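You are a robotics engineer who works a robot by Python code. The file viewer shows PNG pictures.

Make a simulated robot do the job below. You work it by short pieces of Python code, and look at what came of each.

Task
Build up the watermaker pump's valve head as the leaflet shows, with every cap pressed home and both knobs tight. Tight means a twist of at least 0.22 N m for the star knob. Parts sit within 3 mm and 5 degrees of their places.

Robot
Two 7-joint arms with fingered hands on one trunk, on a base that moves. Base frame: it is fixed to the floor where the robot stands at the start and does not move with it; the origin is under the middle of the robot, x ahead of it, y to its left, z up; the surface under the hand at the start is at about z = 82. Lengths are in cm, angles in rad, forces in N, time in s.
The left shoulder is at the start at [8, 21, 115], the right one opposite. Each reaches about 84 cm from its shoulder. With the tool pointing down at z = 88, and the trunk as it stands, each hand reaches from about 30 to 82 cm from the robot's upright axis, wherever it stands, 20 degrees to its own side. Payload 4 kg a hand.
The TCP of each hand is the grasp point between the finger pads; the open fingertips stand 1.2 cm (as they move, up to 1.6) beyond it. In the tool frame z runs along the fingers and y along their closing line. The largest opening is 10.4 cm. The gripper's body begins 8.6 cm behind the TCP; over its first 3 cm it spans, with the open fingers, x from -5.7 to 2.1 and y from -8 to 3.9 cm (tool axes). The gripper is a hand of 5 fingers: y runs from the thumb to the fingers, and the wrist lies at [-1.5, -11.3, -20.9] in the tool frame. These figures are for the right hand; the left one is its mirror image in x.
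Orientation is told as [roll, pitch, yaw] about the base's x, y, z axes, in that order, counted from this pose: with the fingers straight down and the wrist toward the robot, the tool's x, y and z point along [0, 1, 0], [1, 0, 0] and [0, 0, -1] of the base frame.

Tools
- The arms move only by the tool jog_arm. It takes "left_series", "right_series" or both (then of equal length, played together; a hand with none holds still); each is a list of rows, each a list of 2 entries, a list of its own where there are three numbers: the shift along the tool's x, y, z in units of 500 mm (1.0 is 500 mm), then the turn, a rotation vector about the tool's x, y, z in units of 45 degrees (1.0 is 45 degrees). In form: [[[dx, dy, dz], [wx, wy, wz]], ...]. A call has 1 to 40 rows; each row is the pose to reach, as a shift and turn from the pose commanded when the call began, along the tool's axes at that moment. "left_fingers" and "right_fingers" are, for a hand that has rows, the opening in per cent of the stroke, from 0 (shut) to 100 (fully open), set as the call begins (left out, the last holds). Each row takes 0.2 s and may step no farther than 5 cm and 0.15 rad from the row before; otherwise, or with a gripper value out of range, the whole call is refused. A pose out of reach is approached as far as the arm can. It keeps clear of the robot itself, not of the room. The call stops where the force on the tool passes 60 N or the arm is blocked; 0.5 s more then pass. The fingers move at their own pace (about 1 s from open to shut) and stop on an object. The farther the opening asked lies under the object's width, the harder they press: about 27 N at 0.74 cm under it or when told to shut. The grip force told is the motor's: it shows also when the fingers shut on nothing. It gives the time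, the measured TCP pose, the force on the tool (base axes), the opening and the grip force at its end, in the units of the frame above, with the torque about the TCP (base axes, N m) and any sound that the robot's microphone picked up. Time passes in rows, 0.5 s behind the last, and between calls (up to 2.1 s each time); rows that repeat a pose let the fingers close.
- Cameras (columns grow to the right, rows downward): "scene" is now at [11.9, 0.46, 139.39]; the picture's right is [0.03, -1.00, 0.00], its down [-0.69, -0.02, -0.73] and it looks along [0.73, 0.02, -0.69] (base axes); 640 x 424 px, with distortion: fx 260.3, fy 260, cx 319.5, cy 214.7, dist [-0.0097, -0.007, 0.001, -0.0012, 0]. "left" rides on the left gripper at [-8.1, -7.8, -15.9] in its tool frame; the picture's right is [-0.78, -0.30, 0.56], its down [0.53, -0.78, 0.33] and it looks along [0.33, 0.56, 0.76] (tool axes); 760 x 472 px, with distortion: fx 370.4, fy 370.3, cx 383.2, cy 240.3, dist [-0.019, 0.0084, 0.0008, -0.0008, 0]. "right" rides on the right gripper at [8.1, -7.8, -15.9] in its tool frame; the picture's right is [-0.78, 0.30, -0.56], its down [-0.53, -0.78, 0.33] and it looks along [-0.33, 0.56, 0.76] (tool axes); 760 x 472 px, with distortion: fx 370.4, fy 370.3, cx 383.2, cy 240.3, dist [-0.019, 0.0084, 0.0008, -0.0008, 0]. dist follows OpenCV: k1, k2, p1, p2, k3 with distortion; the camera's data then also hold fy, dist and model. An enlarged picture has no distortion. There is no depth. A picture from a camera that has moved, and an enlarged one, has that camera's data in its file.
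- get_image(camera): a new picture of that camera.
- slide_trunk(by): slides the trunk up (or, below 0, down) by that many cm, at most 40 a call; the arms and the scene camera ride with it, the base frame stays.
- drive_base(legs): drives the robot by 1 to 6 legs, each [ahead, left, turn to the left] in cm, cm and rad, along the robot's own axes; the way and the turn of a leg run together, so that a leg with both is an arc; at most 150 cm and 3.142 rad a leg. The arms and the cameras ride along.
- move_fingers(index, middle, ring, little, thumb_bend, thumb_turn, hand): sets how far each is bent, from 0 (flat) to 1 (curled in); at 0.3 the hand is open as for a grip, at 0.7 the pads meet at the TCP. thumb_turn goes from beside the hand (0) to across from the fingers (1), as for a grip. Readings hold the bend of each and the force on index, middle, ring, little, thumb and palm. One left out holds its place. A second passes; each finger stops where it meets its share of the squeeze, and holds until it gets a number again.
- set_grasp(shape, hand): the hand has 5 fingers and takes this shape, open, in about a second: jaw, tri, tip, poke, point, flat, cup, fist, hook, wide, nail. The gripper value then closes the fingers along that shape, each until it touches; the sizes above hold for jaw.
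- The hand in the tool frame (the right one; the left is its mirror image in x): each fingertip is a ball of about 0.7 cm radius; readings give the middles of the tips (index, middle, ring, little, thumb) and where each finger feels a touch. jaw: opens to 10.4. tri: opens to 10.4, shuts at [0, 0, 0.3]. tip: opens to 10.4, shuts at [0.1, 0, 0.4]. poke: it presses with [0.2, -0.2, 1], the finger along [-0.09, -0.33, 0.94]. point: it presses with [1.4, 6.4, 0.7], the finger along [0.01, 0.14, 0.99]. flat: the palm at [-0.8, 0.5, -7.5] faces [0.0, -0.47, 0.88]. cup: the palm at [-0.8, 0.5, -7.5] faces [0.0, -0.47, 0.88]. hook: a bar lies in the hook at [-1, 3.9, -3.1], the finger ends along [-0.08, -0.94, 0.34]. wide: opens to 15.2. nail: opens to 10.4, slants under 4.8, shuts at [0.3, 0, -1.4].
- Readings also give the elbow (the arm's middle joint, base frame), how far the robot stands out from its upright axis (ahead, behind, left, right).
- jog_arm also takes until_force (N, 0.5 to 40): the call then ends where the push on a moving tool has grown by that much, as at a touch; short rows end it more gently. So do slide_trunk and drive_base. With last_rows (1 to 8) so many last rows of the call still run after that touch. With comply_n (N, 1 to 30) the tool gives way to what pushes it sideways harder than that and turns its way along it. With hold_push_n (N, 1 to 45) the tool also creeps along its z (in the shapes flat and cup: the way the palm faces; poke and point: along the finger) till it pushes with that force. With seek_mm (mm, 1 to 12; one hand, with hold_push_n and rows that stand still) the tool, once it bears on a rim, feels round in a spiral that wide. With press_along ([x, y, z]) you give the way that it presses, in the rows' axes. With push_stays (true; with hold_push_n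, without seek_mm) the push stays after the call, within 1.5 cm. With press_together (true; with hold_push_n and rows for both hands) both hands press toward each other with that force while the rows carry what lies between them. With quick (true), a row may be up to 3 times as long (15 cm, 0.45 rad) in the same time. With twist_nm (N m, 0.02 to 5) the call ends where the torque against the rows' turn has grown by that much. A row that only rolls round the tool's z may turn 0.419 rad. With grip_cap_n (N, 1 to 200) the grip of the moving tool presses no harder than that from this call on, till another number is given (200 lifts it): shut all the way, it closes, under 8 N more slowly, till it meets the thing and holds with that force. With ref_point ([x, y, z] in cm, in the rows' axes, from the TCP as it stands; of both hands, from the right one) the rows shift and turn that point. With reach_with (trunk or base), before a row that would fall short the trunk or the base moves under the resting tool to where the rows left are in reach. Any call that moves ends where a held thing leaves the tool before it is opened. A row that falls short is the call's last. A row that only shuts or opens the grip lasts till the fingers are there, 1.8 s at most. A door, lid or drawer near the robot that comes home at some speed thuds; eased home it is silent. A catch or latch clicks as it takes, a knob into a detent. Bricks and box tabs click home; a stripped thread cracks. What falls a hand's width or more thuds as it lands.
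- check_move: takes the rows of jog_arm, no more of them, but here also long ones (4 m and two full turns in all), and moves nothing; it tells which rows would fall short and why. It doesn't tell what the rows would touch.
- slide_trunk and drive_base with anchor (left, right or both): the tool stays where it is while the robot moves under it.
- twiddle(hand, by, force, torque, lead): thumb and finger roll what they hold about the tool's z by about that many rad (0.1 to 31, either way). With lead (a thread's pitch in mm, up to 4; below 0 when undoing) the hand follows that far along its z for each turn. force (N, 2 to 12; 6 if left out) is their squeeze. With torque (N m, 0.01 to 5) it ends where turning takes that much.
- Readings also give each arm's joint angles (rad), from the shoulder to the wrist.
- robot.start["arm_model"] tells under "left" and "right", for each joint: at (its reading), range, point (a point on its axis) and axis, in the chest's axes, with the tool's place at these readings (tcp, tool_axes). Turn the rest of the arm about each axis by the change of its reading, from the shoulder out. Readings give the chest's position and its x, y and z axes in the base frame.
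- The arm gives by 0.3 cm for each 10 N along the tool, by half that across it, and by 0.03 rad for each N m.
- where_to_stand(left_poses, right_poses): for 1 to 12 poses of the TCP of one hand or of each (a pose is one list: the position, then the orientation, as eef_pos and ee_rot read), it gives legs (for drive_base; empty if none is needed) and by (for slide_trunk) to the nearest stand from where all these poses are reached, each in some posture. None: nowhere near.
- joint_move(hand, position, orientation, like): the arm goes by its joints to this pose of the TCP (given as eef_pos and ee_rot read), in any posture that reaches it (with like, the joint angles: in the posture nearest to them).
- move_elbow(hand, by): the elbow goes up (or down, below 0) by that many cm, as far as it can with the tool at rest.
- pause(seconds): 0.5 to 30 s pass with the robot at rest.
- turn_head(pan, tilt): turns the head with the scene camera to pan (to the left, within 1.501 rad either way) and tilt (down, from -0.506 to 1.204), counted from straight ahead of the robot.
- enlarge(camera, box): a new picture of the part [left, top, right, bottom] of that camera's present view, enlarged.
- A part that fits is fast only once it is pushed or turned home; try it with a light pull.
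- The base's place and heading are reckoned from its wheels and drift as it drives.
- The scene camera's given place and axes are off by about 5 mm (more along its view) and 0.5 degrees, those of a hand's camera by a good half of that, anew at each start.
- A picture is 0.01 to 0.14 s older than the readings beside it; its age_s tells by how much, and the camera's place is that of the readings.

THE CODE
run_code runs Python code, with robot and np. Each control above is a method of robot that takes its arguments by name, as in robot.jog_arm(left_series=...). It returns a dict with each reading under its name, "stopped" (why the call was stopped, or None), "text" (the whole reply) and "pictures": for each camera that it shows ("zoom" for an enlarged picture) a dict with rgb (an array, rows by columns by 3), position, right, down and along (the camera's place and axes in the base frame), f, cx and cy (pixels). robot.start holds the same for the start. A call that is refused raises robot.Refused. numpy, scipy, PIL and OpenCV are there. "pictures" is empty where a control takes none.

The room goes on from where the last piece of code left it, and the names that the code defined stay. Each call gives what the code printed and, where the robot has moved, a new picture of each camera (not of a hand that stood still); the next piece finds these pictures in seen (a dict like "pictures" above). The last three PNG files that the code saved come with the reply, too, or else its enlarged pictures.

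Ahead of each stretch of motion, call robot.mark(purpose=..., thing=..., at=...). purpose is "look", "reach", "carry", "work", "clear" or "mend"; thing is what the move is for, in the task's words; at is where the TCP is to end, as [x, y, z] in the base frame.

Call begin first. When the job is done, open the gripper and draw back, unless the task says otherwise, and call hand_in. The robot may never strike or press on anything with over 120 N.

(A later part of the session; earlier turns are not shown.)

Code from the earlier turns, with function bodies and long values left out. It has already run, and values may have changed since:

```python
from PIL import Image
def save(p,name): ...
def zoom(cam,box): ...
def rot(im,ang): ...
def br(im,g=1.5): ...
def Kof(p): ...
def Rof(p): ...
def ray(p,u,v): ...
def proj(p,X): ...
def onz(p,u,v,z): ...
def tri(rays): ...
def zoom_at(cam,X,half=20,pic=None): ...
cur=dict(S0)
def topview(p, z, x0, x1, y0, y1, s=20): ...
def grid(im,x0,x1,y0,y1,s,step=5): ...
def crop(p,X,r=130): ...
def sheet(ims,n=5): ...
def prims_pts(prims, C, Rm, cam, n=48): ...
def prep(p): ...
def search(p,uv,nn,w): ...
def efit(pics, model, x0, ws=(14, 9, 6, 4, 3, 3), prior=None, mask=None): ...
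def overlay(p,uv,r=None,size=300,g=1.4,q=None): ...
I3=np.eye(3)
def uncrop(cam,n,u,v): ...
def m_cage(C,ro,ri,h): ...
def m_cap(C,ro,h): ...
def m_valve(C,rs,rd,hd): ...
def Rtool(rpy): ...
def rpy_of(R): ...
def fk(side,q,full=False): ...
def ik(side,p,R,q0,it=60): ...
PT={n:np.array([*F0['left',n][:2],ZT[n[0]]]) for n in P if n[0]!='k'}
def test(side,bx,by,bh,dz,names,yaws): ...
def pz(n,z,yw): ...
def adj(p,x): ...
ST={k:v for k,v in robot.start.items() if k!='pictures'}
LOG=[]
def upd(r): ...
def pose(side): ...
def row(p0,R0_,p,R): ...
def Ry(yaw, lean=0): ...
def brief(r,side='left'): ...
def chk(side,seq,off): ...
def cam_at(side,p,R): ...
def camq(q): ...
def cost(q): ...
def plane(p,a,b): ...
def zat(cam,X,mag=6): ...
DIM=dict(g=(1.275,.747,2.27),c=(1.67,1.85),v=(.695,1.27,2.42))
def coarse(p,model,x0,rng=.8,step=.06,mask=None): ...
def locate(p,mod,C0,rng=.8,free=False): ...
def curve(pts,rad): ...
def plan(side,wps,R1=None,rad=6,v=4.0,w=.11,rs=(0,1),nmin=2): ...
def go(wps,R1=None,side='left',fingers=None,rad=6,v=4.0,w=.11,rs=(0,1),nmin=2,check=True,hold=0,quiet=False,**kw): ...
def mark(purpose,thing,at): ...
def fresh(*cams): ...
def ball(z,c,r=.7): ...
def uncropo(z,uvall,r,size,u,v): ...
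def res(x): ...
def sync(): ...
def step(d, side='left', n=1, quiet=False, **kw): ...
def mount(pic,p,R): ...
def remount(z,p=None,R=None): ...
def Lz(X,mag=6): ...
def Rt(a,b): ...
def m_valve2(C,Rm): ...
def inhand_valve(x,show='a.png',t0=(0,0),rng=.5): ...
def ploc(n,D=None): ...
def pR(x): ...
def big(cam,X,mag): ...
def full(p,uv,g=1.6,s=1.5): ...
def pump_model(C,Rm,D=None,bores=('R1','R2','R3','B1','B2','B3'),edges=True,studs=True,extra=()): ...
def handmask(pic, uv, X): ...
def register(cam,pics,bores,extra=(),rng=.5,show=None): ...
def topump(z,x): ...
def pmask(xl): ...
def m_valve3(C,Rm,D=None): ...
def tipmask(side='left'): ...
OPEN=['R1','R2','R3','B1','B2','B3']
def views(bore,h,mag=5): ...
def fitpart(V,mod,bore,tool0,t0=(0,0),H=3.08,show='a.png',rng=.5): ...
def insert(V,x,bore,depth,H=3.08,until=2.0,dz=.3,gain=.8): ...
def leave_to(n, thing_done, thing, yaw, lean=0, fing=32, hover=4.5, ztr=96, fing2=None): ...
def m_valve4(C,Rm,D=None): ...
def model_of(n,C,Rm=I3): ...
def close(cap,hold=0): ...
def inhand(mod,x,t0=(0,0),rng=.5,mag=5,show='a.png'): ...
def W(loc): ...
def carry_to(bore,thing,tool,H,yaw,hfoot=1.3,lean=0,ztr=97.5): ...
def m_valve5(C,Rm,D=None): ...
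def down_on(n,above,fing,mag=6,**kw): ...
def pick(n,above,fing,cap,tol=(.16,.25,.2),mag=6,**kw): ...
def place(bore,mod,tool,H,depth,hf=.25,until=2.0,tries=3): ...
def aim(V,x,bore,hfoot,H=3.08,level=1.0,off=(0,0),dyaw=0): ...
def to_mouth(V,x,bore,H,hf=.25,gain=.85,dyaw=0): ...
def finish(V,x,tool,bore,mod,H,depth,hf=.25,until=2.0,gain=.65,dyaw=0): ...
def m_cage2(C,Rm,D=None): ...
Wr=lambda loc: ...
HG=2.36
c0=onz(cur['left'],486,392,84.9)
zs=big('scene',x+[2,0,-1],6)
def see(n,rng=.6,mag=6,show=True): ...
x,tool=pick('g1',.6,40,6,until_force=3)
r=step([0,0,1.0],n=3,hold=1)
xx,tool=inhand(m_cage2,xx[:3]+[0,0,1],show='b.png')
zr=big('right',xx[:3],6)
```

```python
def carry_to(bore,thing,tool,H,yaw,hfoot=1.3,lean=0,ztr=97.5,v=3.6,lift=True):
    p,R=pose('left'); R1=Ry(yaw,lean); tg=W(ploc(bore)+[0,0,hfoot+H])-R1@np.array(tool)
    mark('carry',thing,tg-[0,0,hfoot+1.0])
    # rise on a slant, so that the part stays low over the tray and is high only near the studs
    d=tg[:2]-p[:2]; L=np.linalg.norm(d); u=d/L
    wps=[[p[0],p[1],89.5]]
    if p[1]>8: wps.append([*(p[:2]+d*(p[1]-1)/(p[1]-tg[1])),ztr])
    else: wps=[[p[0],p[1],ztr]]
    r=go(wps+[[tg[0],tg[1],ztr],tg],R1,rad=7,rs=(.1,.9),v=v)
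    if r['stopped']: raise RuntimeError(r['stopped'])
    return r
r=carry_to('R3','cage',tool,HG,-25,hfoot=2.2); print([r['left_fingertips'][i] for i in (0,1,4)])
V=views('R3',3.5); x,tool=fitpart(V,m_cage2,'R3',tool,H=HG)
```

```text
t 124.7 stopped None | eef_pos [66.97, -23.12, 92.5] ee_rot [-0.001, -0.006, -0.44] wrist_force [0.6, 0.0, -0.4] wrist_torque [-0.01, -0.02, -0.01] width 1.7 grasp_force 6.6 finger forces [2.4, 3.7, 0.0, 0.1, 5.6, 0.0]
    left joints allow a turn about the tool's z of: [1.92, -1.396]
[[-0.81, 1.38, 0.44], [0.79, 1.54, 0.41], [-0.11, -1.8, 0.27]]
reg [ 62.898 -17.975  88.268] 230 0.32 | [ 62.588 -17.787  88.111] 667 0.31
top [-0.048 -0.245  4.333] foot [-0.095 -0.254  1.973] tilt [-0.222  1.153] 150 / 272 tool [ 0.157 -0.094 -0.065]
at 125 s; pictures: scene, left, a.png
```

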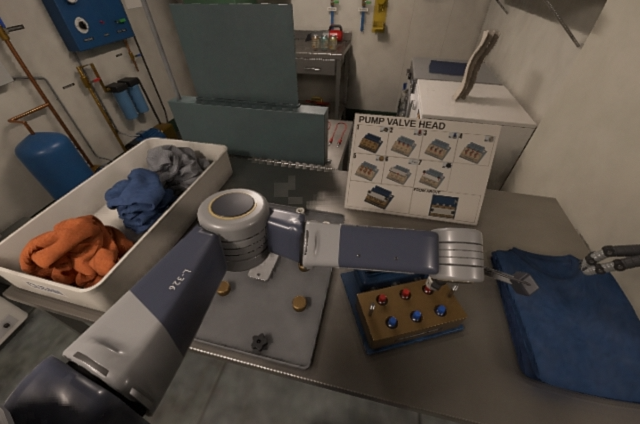

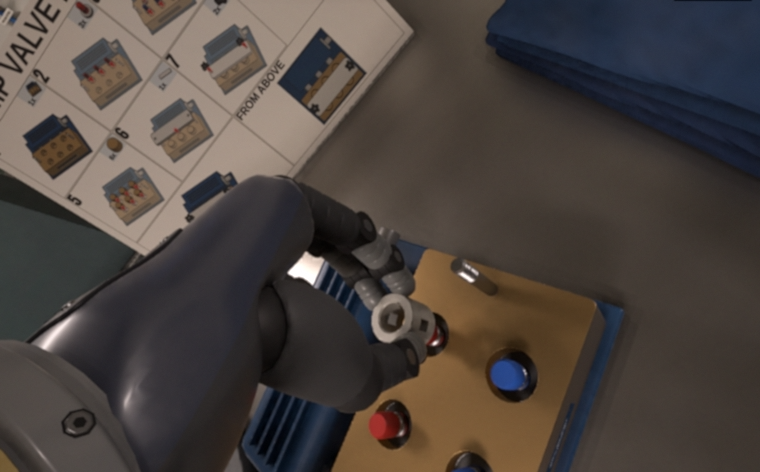

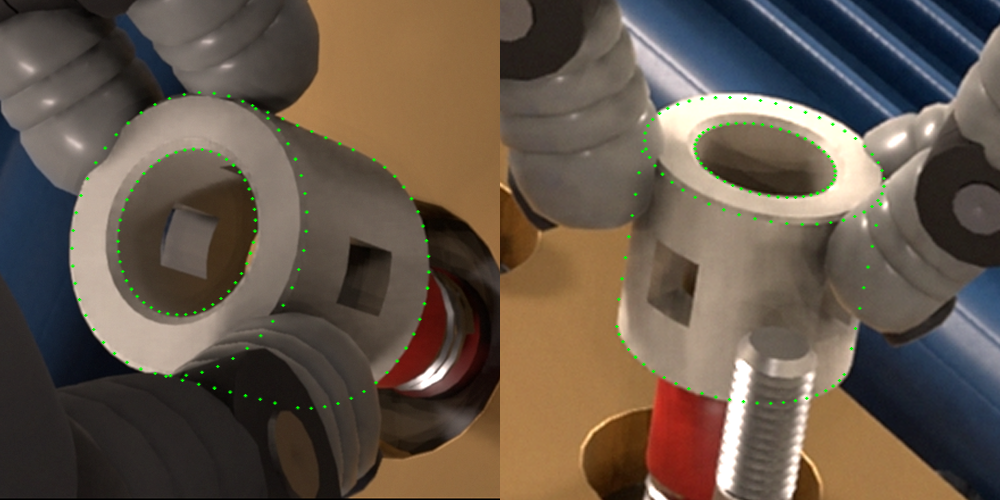

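```python
GD=dict(ro=1.275,ri=.75,c=.085,h=2.42)
def m_cage3(C,Rm,D=None):
    D=D or GD; ro,ri,c,h=D['ro'],D['ri'],D['c'],D['h']
    # half way down the chamfer for silhouettes seen at 35-55 degrees
    return [([('c',-c/2,ro-c/2,'far'),('c',0,ro-c,(-1.1,1.1)),('c',-c,ro,(-1.1,1.1)),('c',-c/2,ri+c/2,(-1.1,1.1)),('c',0,ri+c,(np.pi-1.1,np.pi+1.1)),('s',-h+.3,-.3,ro),('c',-h+c/2,ro-c/2,(-1.2,1.2))],C,Rm)]
ks=list(GD); d0=np.array([GD[k] for k in ks])
x2,inf=efit([V['lv'],V['rv']],lambda x:m_cage3(x[:3],Rt(*x[3:5]),dict(zip(ks,x[5:]))),[*(x[:3]+[0,0,.07]),*x[3:],*d0],ws=(5,4,3,3,2.5,2.5),mask=pmask(V['xl']),prior=lambda x:(x[5:]-d0)/.02)
print(x2[:3]-ploc('R3'),np.degrees(x2[3:5]),x2[5:],'foot',x2[:3]+Rt(*x2[3:5])@[0,0,-x2[-1]]-ploc('R3'),inf['inl'],inf['n'])
Image.fromarray(np.hstack([overlay(V['lv'],inf['uv'][0],size=650),overlay(V['rv'],inf['uv'][1],size=650,g=1.4)])).save('c.png')
```

```text
[-0.033 -0.236  4.397] [-0.658  1.184] [1.261 0.826 0.003 2.391] foot [-0.082 -0.263  2.007] 171 244
at 125 s; pictures: c.png
```

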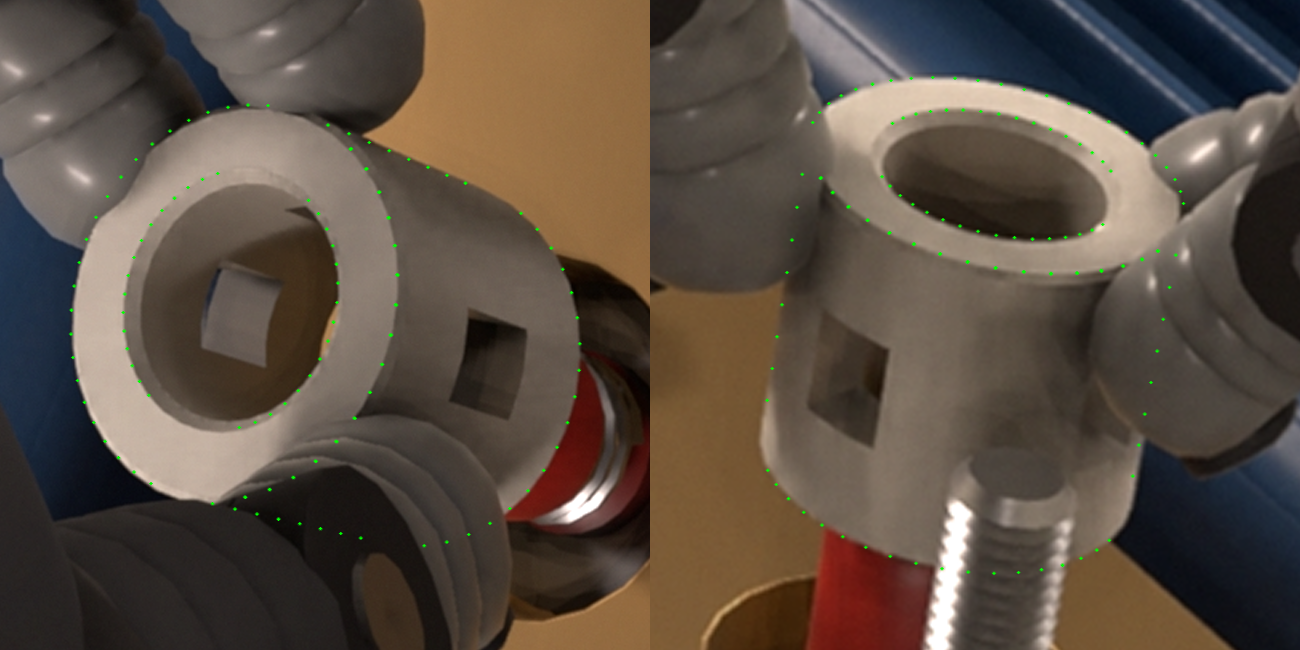

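```python
def m_cage4(C,Rm):
    return [([('c',0,1.255,'all'),('c',0,.825,'all'),('s',-2.15,-.25,1.272),('c',-2.39,1.26,(-1.25,1.25))],C,Rm)]
HG=2.42; x=x2[:5]
def over_stem(V,x,bore,H,hf=.3,gain=.85,until=2.0,dyaw=0):
    foot=x[:3]+Rt(*x[3:5])@[0,0,-H]-ploc(bore); p,R=pose('left')
    h1=max(foot[2]-.25,1.7); pn,Rn=aim(V,x,bore,h1,H,off=tuple((1-gain)*np.clip(foot[:2],-.3,.3)),dyaw=dyaw)
    rows=plan('left',[pn],Rn,v=.5,w=.08,nmin=2); n=int(np.ceil((h1-hf)/.35))
    rows+=[row(p,R,pn-[0,0,(h1-hf)*(i+1)/n],Rn) for i in range(n)]
    r=upd(robot.jog_arm(left_series=rows,until_force=until)); brief(r); return r
r=over_stem(V,x,'R3',HG)
V=views('R3',2); x,tool=fitpart(V,m_cage4,'R3',tool,H=HG)
```

```text
t 126.5 stopped None | eef_pos [66.8, -22.77, 90.89] ee_rot [0.018, -0.009, -0.442] wrist_force [1.3, 0.1, -0.7] wrist_torque [-0.01, 0.01, -0.05] width 1.7 grasp_force 5.5 finger forces [2.4, 3.7, 0.0, 0.0, 5.5, 0.0]
    left joints allow a turn about the tool's z of: [1.92, -1.396]
reg [ 62.847 -17.88   88.373] 202 0.37 | [ 62.66  -17.766  87.989] 657 0.35
top [-0.088  0.043  2.71 ] foot [-0.081  0.043  0.29 ] tilt [-0.009 -0.169] 178 / 262 tool [ 0.167 -0.11  -0.157]
at 127 s; pictures: scene, left, a.png
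```

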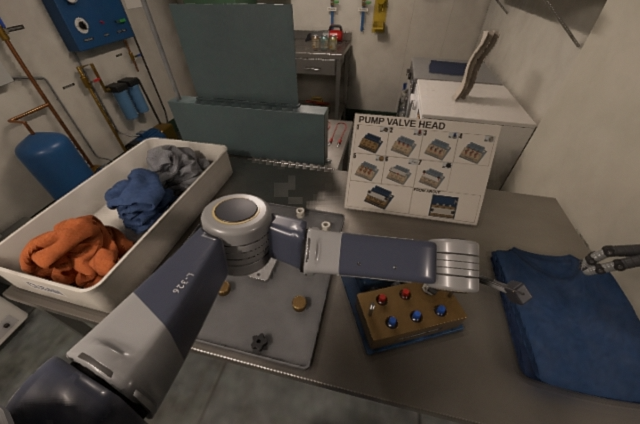

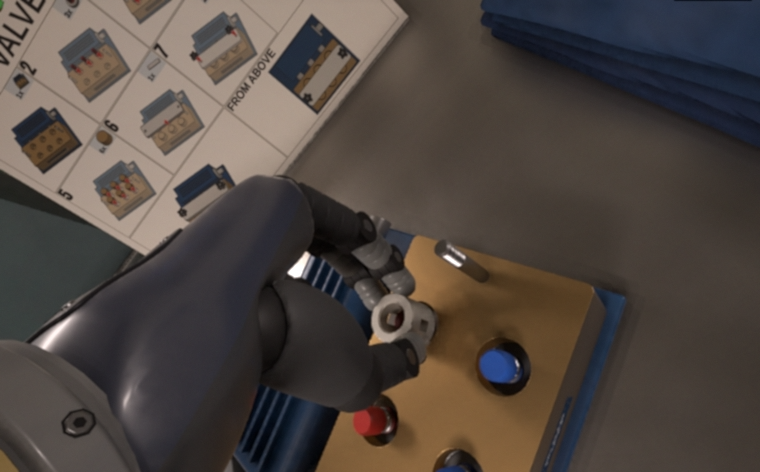

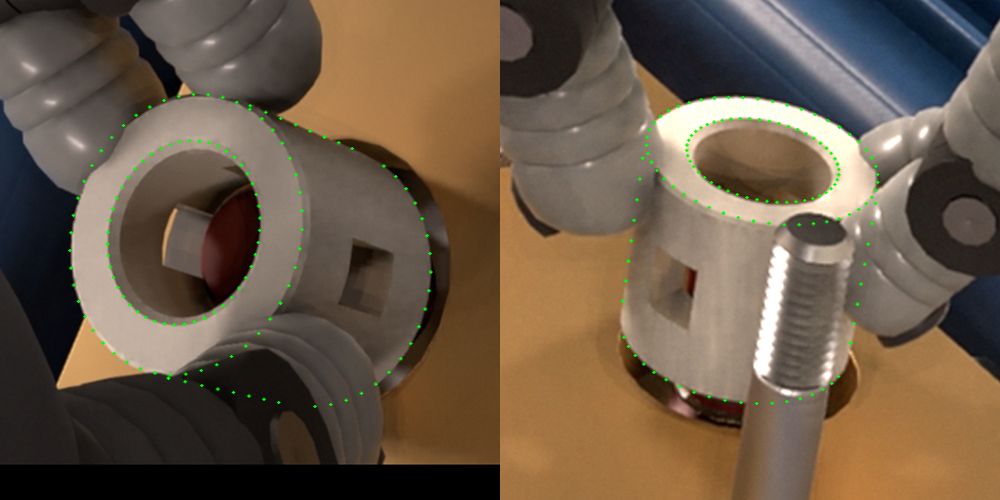

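```python
r=insert(V,x,'R3',.95,H=HG,gain=.65)
V=views('R3',1); x,tool=fitpart(V,m_cage4,'R3',tool,H=HG)
```

```text
t 128.0 stopped None | eef_pos [67.09, -22.76, 89.65] ee_rot [0.018, -0.009, -0.442] wrist_force [0.2, -0.5, -0.6] wrist_torque [-0.01, 0.04, 0.02] width 1.67 grasp_force 6.1 finger forces [2.4, 3.6, 0.1, 0.0, 6.0, 0.0]
    left joints allow a turn about the tool's z of: [1.92, -1.396]
went [ 0.29  0.01 -1.24] of 1.2398966179051445
reg [ 62.997 -17.887  88.288] 182 0.37 | [ 62.669 -17.723  87.972] 654 0.34
top [0.072 0.058 1.545] foot [ 0.034  0.02  -0.875] tilt [-0.9    0.888] 139 / 262 tool [ 0.21  -0.123 -0.145]
at 128 s; pictures: scene, left, a.png
```

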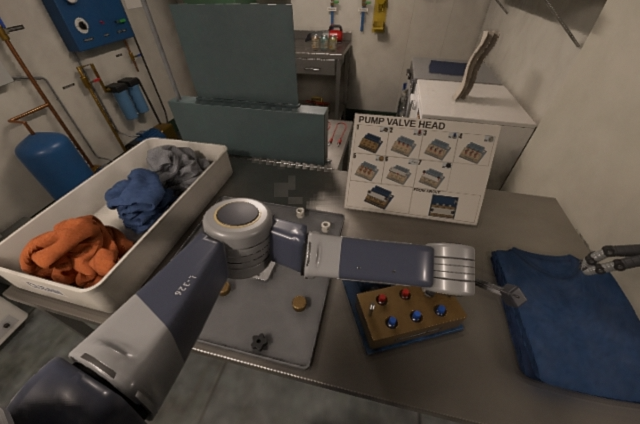

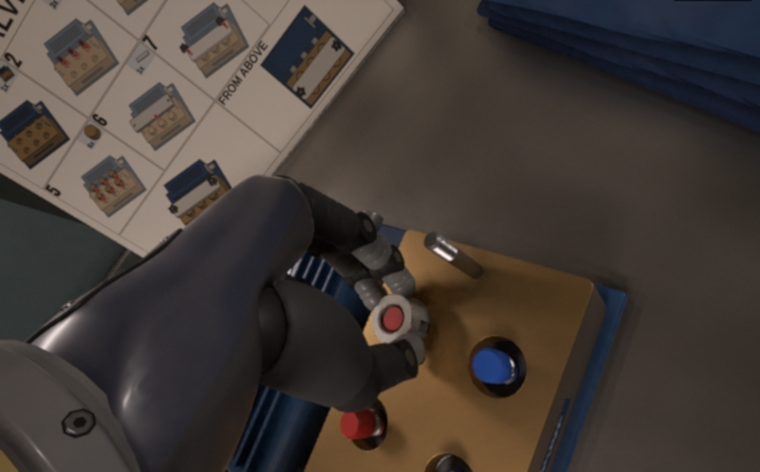

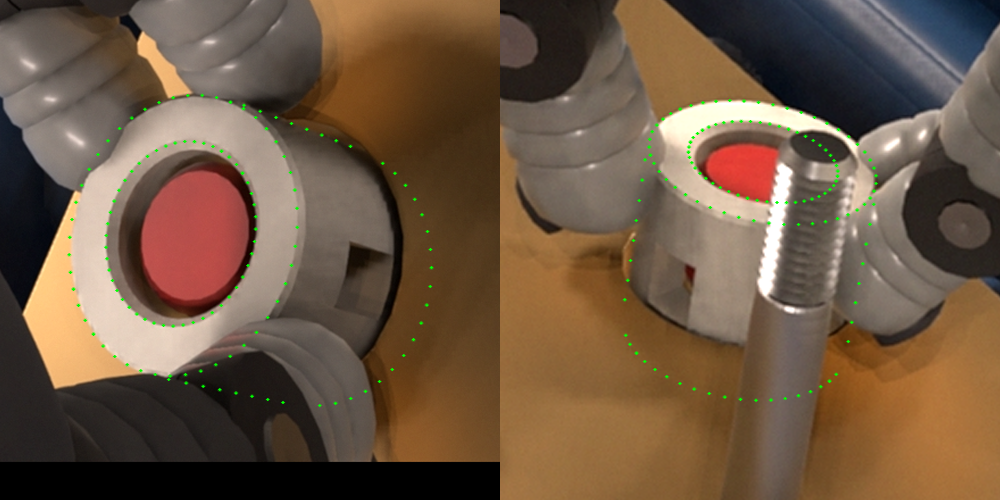

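```python
def model_of(n,C,Rm=I3):
    if n[0]=='g': return m_cage4(C,Rm)
    if n[0]=='c': return [(m_cap(C,*DIM['c'])[0][0],C,Rm)]
    return m_valve4(C,Rm)
for n in PT:
    if n[0]=='g': PT[n][2]=84.98
TC=np.array([0.03,-.05,.35])
r=leave_to('g2','cage','cage',-25,fing=38,fing2=44,ztr=98,hover=4.5); OPEN.remove('R3')
x,tool=pick('g2',.58,40,6); print(ST.get('left_touch'))
assert ST['left_grasp_force']>3 and min(ST['left_finger forces'][i] for i in (0,1,4))>.8
xx,tool=inhand(m_cage4,x,show='c.png')
r=carry_to('R2','cage',tool,HG,-25,hfoot=2.3)
V=views('R2',3.5); x,tool=fitpart(V,m_cage4,'R2',tool,H=HG); Image.fromarray(br(V['r']['rgb'],1.3)).save('b.png')
```

```text
t 134.7 stopped None | eef_pos [62.63, 31.16, 89.43] ee_rot [0.005, 0.002, -0.439] wrist_force [0.0, 0.4, 0.0] wrist_torque [-0.01, 0.0, -0.01] width 4.41 grasp_force 0.0 finger forces [0.0, 0.1, 0.0, 0.1, 0.0, 0.1]
    left joints allow a turn about the tool's z of: [3.142, -2.443]
g2 at [62.651 30.89  85.137] d [-0.045  0.025  0.157] free z 85.16 86 / 131 tool [-0.257  0.142  4.291]
g2 at [62.706 30.851 85.075] d [ 0.01  -0.015  0.095] free z 85.09 75 / 131 tool [ 0.061 -0.132 -0.125]
left over [ 0.028 -0.081  0.105]
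t 137.1 stopped None | eef_pos [62.81, 30.74, 85.0] ee_rot [0.005, 0.002, -0.439] wrist_force [-0.2, 0.0, 0.6] wrist_torque [0.0, 0.0, 0.03] width 1.84 grasp_force 3.9 finger forces [0.7, 2.0, 0.1, 0.1, 2.7, 0.1]
    left joints allow a turn about the tool's z of: [3.142, -1.571]
[[-0.87, 1.32, 0.42], [0.89, 1.33, 0.38], [-0.05, -2.16, 0.33]]
[[-0.58, 0.74, 0.41], [0.74, 0.81, 0.45], None, None, [0.14, -1.63, 0.31]]
Traceback (most recent call last):
  File "code69", line 10, in <module>
    assert ST['left_grasp_force']>3 and min(ST['left_finger forces'][i] for i in (0,1,4))>.8
           ^^^^^^^^^^^^^^^^^^^^^^^^^^^^^^^^^^^^^^^^^^^^^^^^^^^^^^^^^^^^^^^^^^^^^^^^^^^^^^^^^
AssertionError
at 137 s; pictures: scene, left, a.png
```

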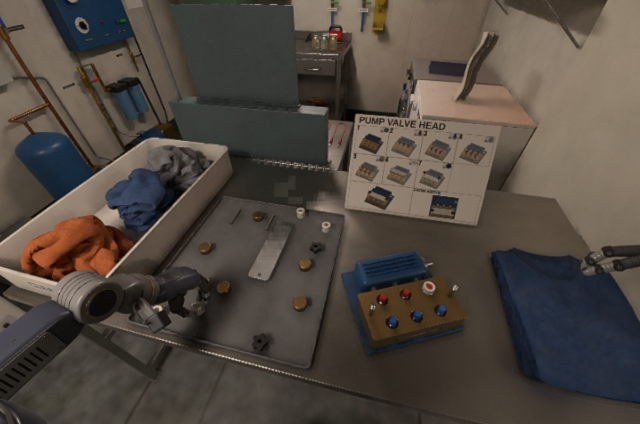

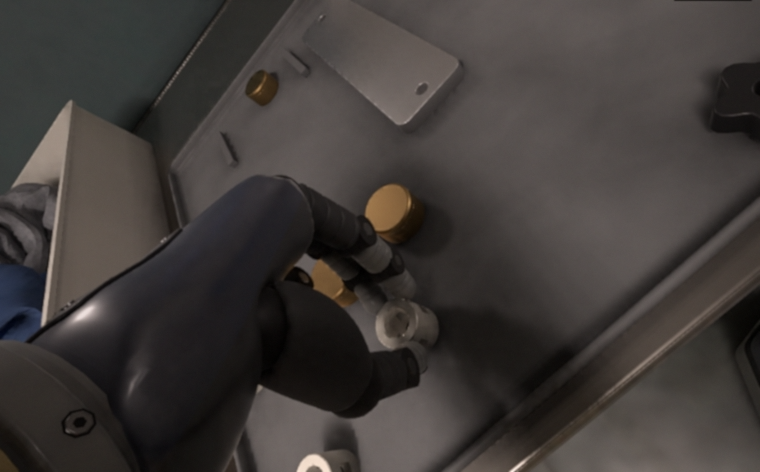

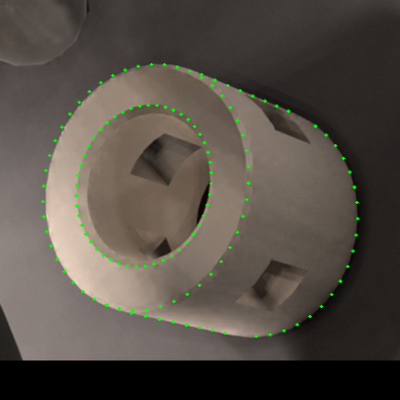

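```python
xx,tool=inhand(m_cage4,x,show='c.png')
mark('carry','cage',W(ploc('R2')+[0,0,1.3]))
r=step([0,0,1.0],n=3,fingers=0,grip_cap_n=6); print([r['left_fingertips'][i] for i in (0,1,4)],r.get('left_touch'))
xx,tool=inhand(m_cage4,xx[:3]+[0,0,1],show='b.png')
```

```text
top [62.525 31.041 84.958] tilt [-0.903  0.546] 79 131 tool [ 0.152 -0.386  0.043]
t 138.3 stopped None | eef_pos [62.78, 30.64, 86.04] ee_rot [0.005, 0.002, -0.439] wrist_force [0.9, 0.2, -0.8] wrist_torque [0.0, -0.01, 0.0] width 1.74 grasp_force 5.5 finger forces [1.9, 4.4, 0.0, 0.0, 5.9, 0.1]
    left joints allow a turn about the tool's z of: [3.142, -1.571]
[[-0.89, 1.41, 0.37], [0.71, 1.32, 0.48], [-0.09, -2.16, 0.33]] [[-0.66, 0.92, 0.38], [0.7, 0.95, 0.36], None, None, [0.04, -1.52, 0.33]]
top [62.576 30.832 86.019] tilt [-3.295  2.837] 85 131 tool [ 0.087 -0.266  0.022]
at 138 s; pictures: scene, left, c.png, b.png
```

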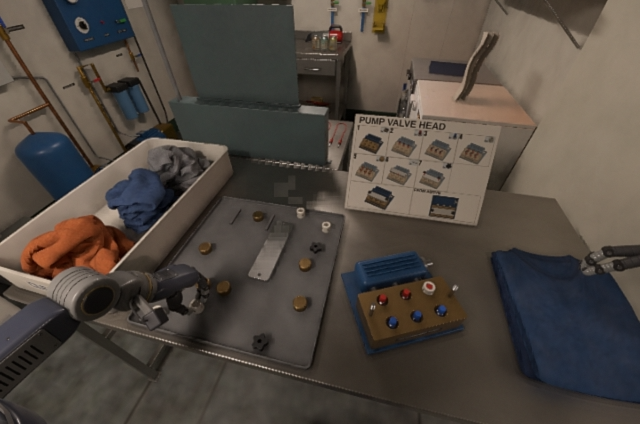

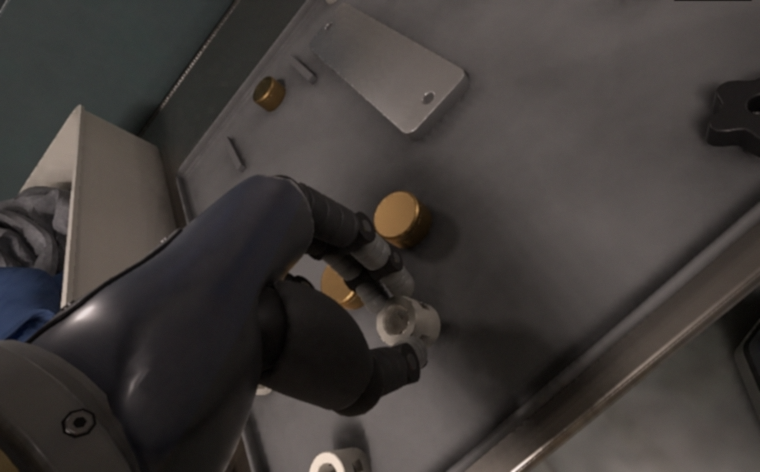

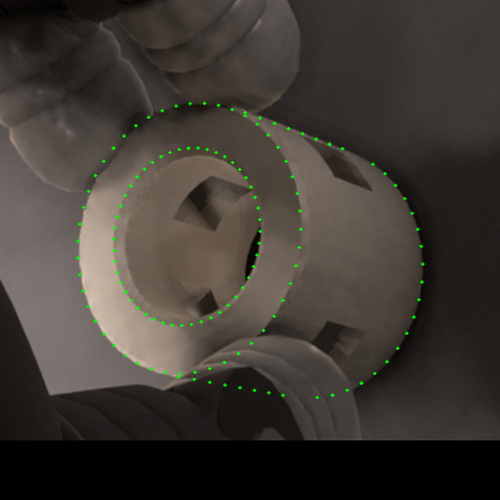

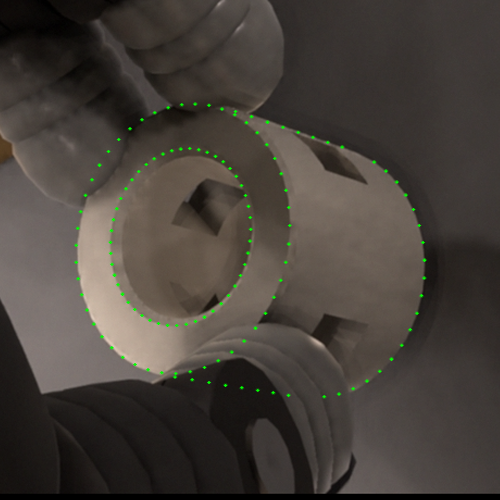

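```python
mark('mend','cage',PT['g2']-[0,0,.45])
r=step([0,0,-.92],n=3,quiet=True)
p,R=pose('left')
rows=[row(p,R,p+R@np.array([.05,-.12,0])*f-[0,0,z],R) for f,z in ((0,0),(.5,.15),(1,.5))]
r=upd(robot.jog_arm(left_series=rows,left_fingers=39)); brief(r)
PT['g2'][:2]=[62.5,30.95]; x,inf,z=see('g2',.6)
```

```text
t 141.3 stopped None | eef_pos [62.81, 30.76, 84.56] ee_rot [0.005, 0.002, -0.439] wrist_force [-0.3, 0.1, 0.2] wrist_torque [-0.02, -0.03, 0.03] width 4.03 grasp_force 0.1 finger forces [0.0, 0.0, 0.0, 0.0, 0.0, 0.0]
    left joints allow a turn about the tool's z of: [3.142, -1.571]
g2 at [62.541 30.825 85.101] d [ 0.041 -0.125  0.121] free z 85.12 68 / 131 tool [-0.053 -0.272 -0.541]
at 141 s; pictures: scene, left, a.png
```

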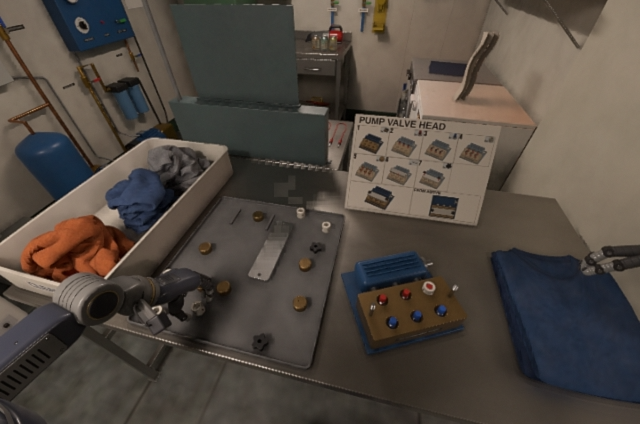

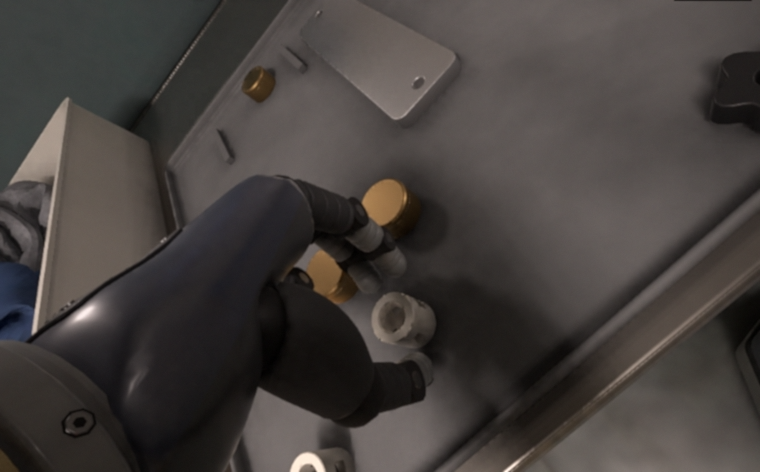

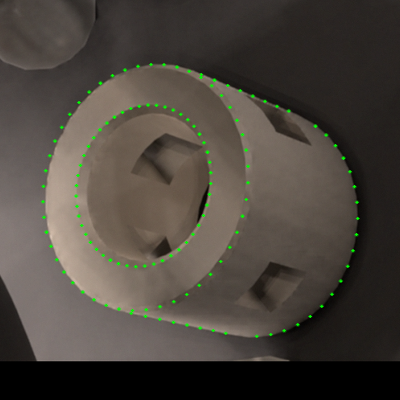

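```python
r=close(6,hold=1); print(r.get('left_touch'))
xx,tool=inhand(m_cage4,x,show='c.png')
assert ST['left_grasp_force']>3 and np.degrees(np.linalg.norm(xx[3:]))<3.5
r=carry_to('R2','cage',tool,HG,-25,hfoot=2.3)
V=views('R2',3.5); x,tool=fitpart(V,m_cage4,'R2',tool,H=HG); Image.fromarray(br(V['r']['rgb'],1.3)).save('b.png')
```

```text
t 142.8 stopped None | eef_pos [62.78, 30.75, 84.57] ee_rot [0.005, 0.002, -0.439] wrist_force [-0.3, 0.2, 1.0] wrist_torque [-0.04, -0.03, 0.02] width 1.58 grasp_force 5.5 finger forces [3.2, 2.1, 0.0, 0.1, 5.2, 0.0]
    left joints allow a turn about the tool's z of: [3.142, -1.571]
[[-0.92, 1.25, 0.46], [0.88, 1.5, 0.34], [0.17, -2.03, 0.28]]
[[-0.75, 0.9, 0.49], [0.76, 0.97, 0.48], None, None, [0.21, -1.39, 0.31]]
top [62.699 30.933 84.941] tilt [-1.162  0.865] 93 131 tool [ 0.133 -0.152 -0.37 ]
t 147.2 stopped None | eef_pos [65.59, -17.49, 92.83] ee_rot [-0.001, -0.001, -0.44] wrist_force [0.6, 0.5, 0.2] wrist_torque [-0.02, 0.03, 0.05] width 1.44 grasp_force 5.6 finger forces [3.7, 3.3, 0.0, 0.0, 6.6, 0.0]
    left joints allow a turn about the tool's z of: [2.443, -1.92]
reg [ 62.986 -17.916  88.385] 224 0.32 | [ 62.598 -17.871  88.059] 623 0.33
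top [-0.097 -0.071  4.869] foot [-0.083 -0.043  2.449] tilt [ 0.669 -0.339] 181 / 262 tool [ 0.093 -0.201 -0.413]
at 147 s; pictures: scene, left, c.png, a.png, b.png
```

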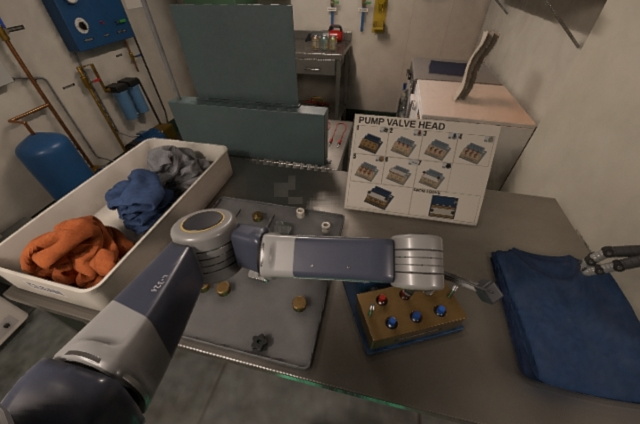

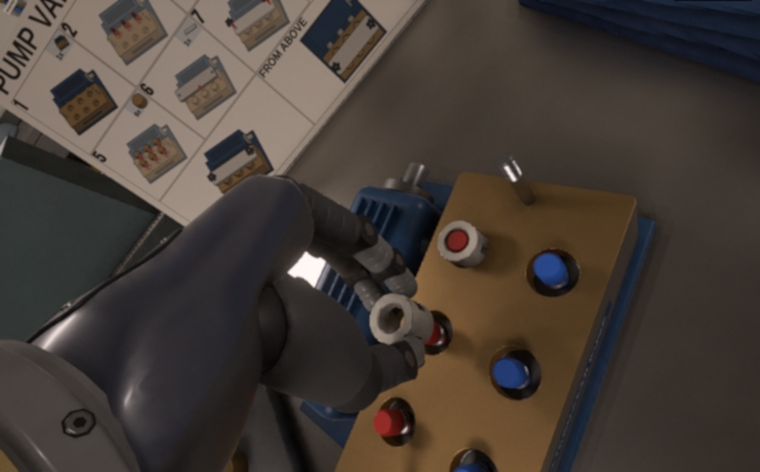

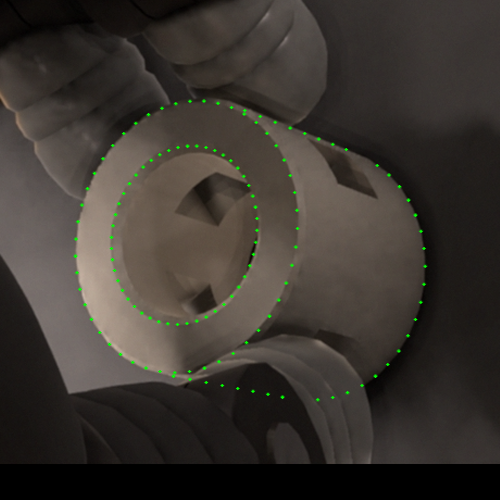

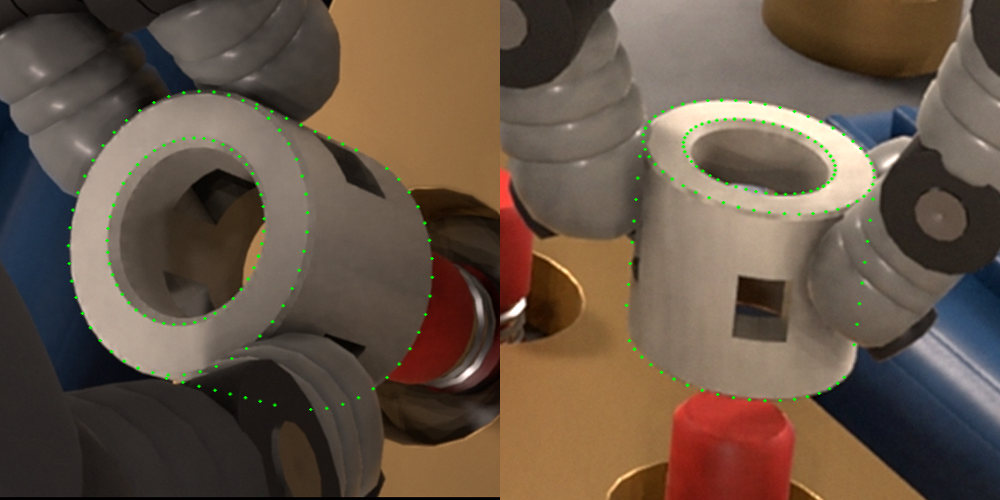

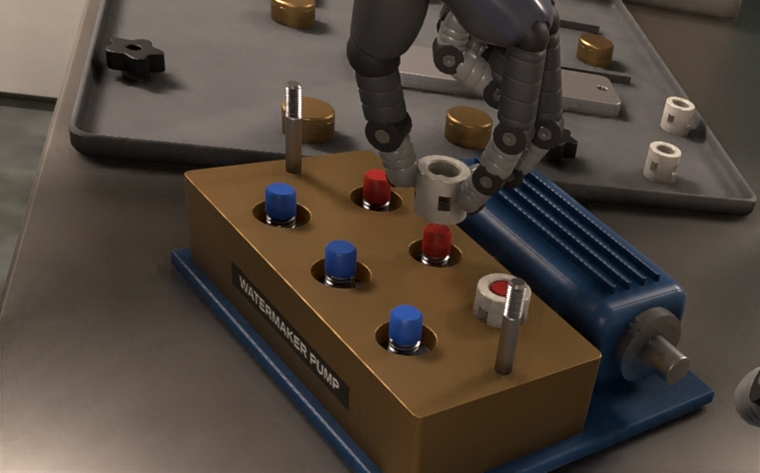

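```python
def seat_cage(V,x,tool,bore,dyaw=0):
    r=over_stem(V,x,bore,HG,dyaw=dyaw)
    V=views(bore,2); x,tool=fitpart(V,m_cage4,bore,tool,H=HG)
    if r['stopped']: return V,x,tool,r
    depth=min(.95,HG-(1.2-tool[2]))
    r=insert(V,x,bore,depth,H=HG,gain=.6)
    V=views(bore,1); x,tool=fitpart(V,m_cage4,bore,tool,H=HG,show='b.png')
    return V,x,tool,r
V,x,tool,r=seat_cage(V,x,tool,'R2')
```

```text
t 149.1 stopped None | eef_pos [65.55, -17.35, 90.78] ee_rot [-0.013, -0.005, -0.433] wrist_force [-0.4, 0.2, -0.9] wrist_torque [-0.02, -0.01, -0.02] width 1.57 grasp_force 6.0 finger forces [3.8, 3.0, 0.1, 0.0, 6.3, 0.0]
    left joints allow a turn about the tool's z of: [2.443, -1.92]
reg [ 62.94  -17.895  88.399] 178 0.25 | [ 62.594 -17.892  88.078] 618 0.34
top [-0.052  0.012  2.832] foot [-0.076  0.054  0.413] tilt [0.988 0.575] 195 / 262 tool [ 0.073 -0.195 -0.447]
t 150.4 stopped None | eef_pos [65.59, -17.29, 89.55] ee_rot [-0.013, -0.005, -0.433] wrist_force [-0.6, 0.2, -0.2] wrist_torque [-0.02, -0.01, -0.07] width 1.57 grasp_force 5.6 finger forces [3.8, 3.1, 0.0, 0.1, 6.3, 0.0]
    left joints allow a turn about the tool's z of: [2.443, -1.92]
went [ 0.04  0.06 -1.23] of 1.1857563048572128
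reg [ 62.905 -17.803  88.404] 170 0.32 | [ 62.597 -17.885  88.075] 619 0.35
top [ 0.009 -0.038  1.605] foot [-0.03   0.007 -0.814] tilt [1.084 0.917] 160 / 262 tool [ 0.07  -0.199 -0.456]
at 150 s; pictures: scene, left, a.png, b.png
```

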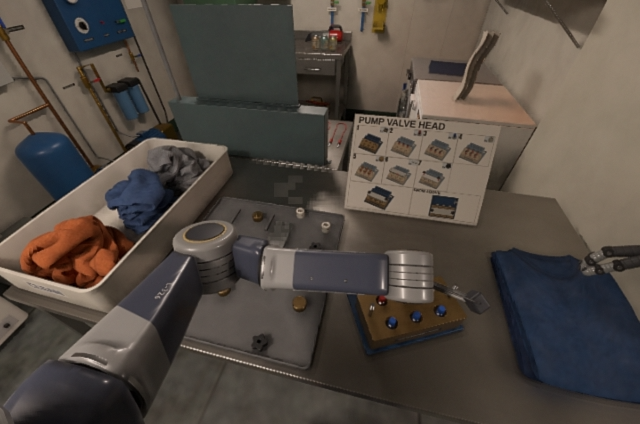

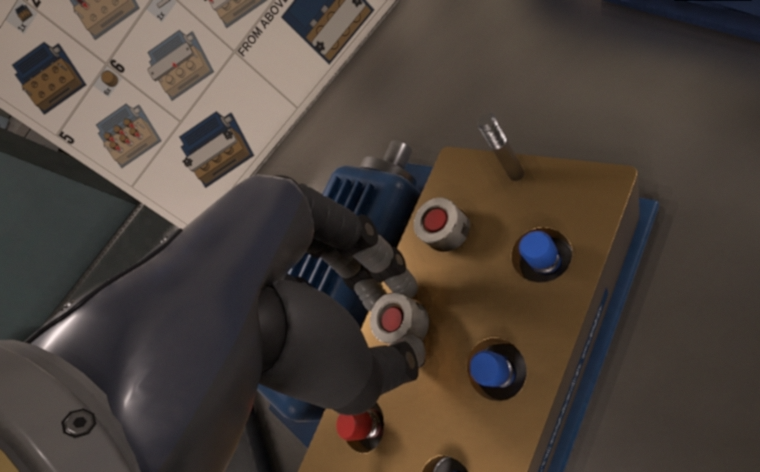

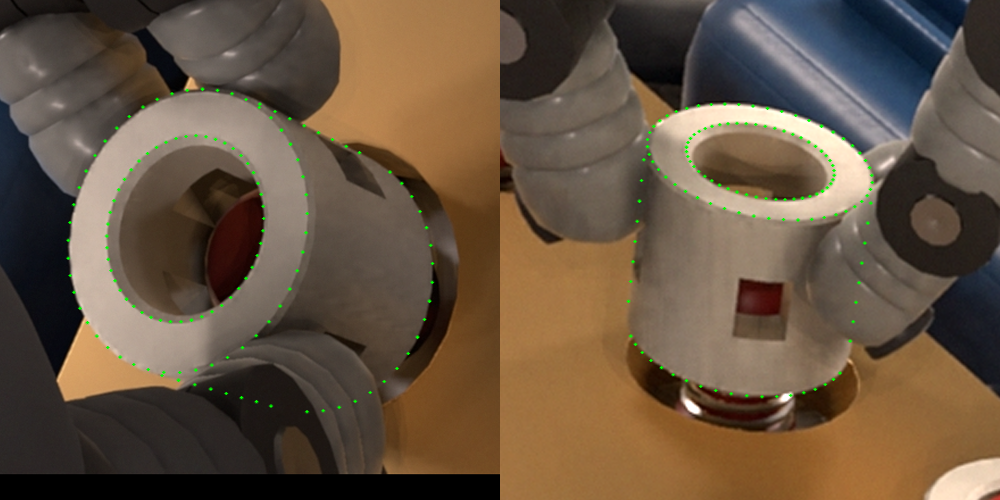

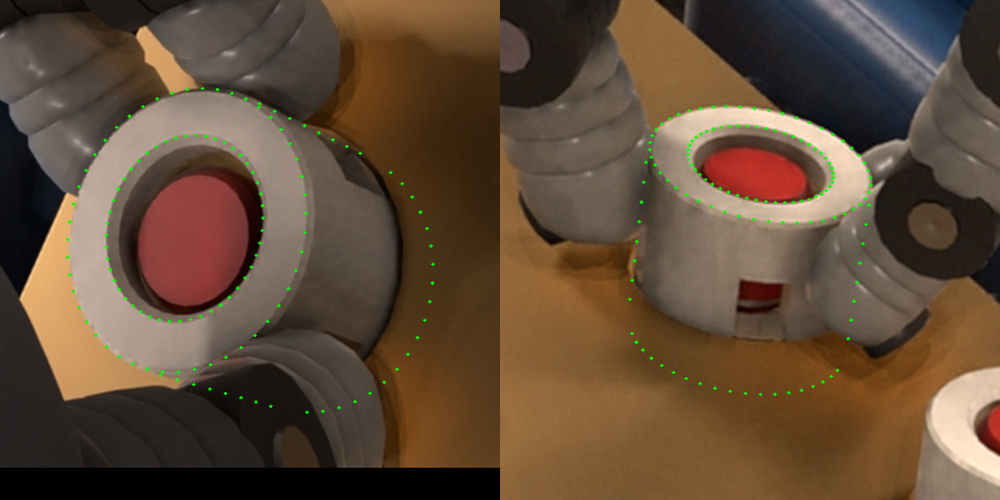

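```python
def close(cap,hold=1):
    r=step([0,0,0],fingers=0,grip_cap_n=cap,hold=hold); print([r['left_fingertips'][i] for i in (0,1,4)],r.get('left_touch')); return r
def fetch_cage(n,bore,yaw_pick,yaw_put,lean=0,ztr=98,**kw):
    leave_to(n,'cage','cage',yaw_pick,lean=lean,fing=38,fing2=44,ztr=98,hover=4.5)
    x,tool=pick(n,.88,40,6,**kw)
    xx,tool=inhand(m_cage4,x,show='c.png')
    assert ST['left_grasp_force']>3 and np.degrees(np.linalg.norm(xx[3:]))<3.5 and tool[2]<-.15
    carry_to(bore,'cage',tool,HG,yaw_put,hfoot=2.3,lean=lean,ztr=ztr)
    V=views(bore,3.5); x,tool=fitpart(V,m_cage4,bore,tool,H=HG); Image.fromarray(br(V['r']['rgb'],1.3)).save('b.png')
    return V,x,tool
TC=np.array([0.03,-.1,.35]); OPEN.remove('R2')
V,x,tool=fetch_cage('g3','R1',-20,5)
```

```text
t 157.0 stopped None | eef_pos [61.27, 39.84, 89.25] ee_rot [-0.001, 0.001, -0.35] wrist_force [0.4, -0.5, 0.0] wrist_torque [0.0, 0.01, 0.0] width 4.51 grasp_force 0.0 finger forces [0.0, 0.0, 0.0, 0.0, 0.1, 0.2]
    left joints allow a turn about the tool's z of: [2.967, -1.571]
g3 at [60.826 39.628 85.117] d [-0.078 -0.24   0.137] free z 85.14 91 / 131 tool [-0.347 -0.341  4.133]
g3 at [60.873 39.77  84.971] d [-0.031 -0.099 -0.009] free z 84.97 66 / 131 tool [ 0.143  0.014 -0.321]
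left over [0.114 0.115 0.209]
g3 at [60.942 39.81  85.075] d [ 0.038 -0.058  0.095] free z 85.09 68 / 131 tool [ 0.129 -0.056 -0.274]
left over [0.1   0.044 0.256]
t 160.7 stopped None | eef_pos [60.79, 39.76, 84.75] ee_rot [0.0, 0.01, -0.351] wrist_force [-3.4, 1.1, 6.3] wrist_torque [0.04, 0.23, 0.02] width 1.11 grasp_force 6.1 finger forces [2.7, 3.5, 0.0, 0.1, 12.6, 0.0]
    left joints allow a turn about the tool's z of: [2.967, -2.793]
[[-0.86, 0.8, 0.45], [0.82, 0.77, 0.4], [0.0, -2.47, 0.42]] [[-0.56, 0.32, 0.44], [0.44, 0.42, 0.34], None, None, [-0.16, -2.51, 0.95]]
top [60.391 40.278 84.972] tilt [-6.111  2.818] 32 131 tool [ 0.349 -0.555 -0.217]
Traceback (most recent call last):
  File "code74", line 12, in <module>
    V,x,tool=fetch_cage('g3','R1',-20,5)
             ~~~~~~~~~~^^^^^^^^^^^^^^^^^
  File "code74", line 7, in fetch_cage
    assert ST['left_grasp_force']>3 and np.degrees(np.linalg.norm(xx[3:]))<3.5 and tool[2]<-.15
           ^^^^^^^^^^^^^^^^^^^^^^^^^^^^^^^^^^^^^^^^^^^^^^^^^^^^^^^^^^^^^^^^^^^^^^^^^^^^^^^^^^^^
AssertionError
at 161 s; pictures: scene, left, a.png, c.png
```

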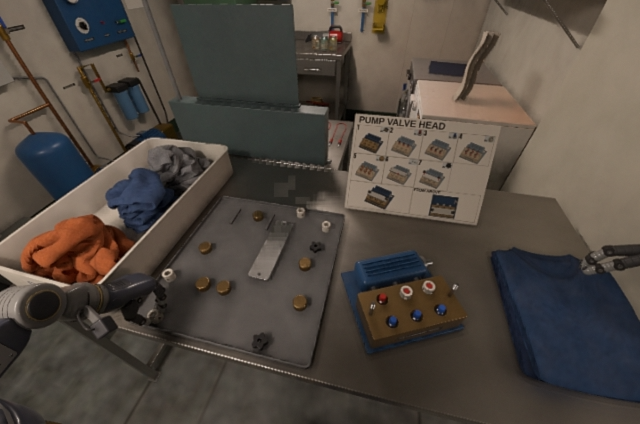

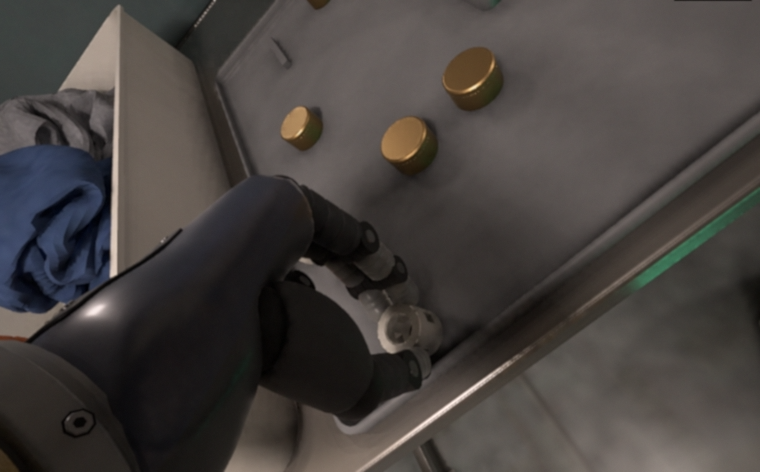

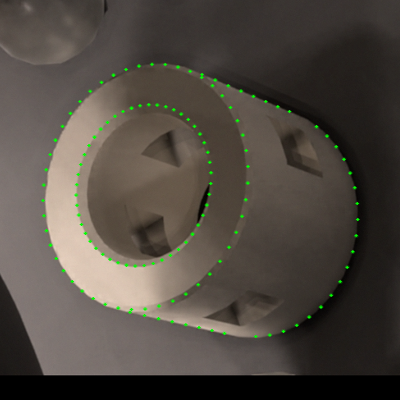

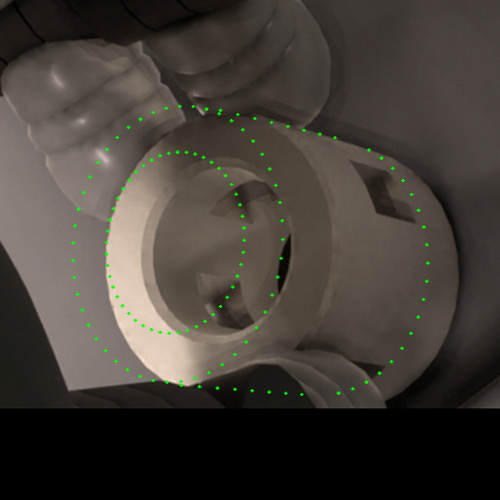

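```python
p,R=pose('left'); xx,tool=inhand(m_cage4,p+R@np.array([0,-.8,-.25]),show='c.png',rng=.5)
mark('carry','cage',W(ploc('R1')+[0,0,1.3]))
r=step([0,0,1.0],n=3,hold=1); print([r['left_fingertips'][i] for i in (0,1,4)],r.get('left_touch'))
p,R=pose('left'); xx,tool=inhand(m_cage4,p+R@np.array([0,-.7,-.25]),show='b.png')
```

```text
top [60.027 40.027 84.958] tilt [-2.674  0.619] 81 131 tool [-0.011 -0.81  -0.199]
t 161.7 stopped None | eef_pos [60.85, 39.7, 85.48] ee_rot [-0.001, 0.001, -0.351] wrist_force [-0.1, 0.0, -1.6] wrist_torque [-0.02, -0.01, 0.0] width 1.22 grasp_force 6.4 finger forces [4.2, 4.3, 0.1, 0.0, 7.5, 0.1]
    left joints allow a turn about the tool's z of: [2.967, -2.793]
[[-0.96, 0.9, 0.45], [0.92, 0.89, 0.47], [0.04, -2.33, 0.34]] [[-0.64, 0.5, 0.37], [0.48, 0.5, 0.32], None, None, [0.01, -1.85, 0.44]]
top [60.262 39.942 85.647] tilt [-3.15   1.056] 84 131 tool [ 0.025 -0.635 -0.166]
at 162 s; pictures: scene, left, c.png, b.png
```

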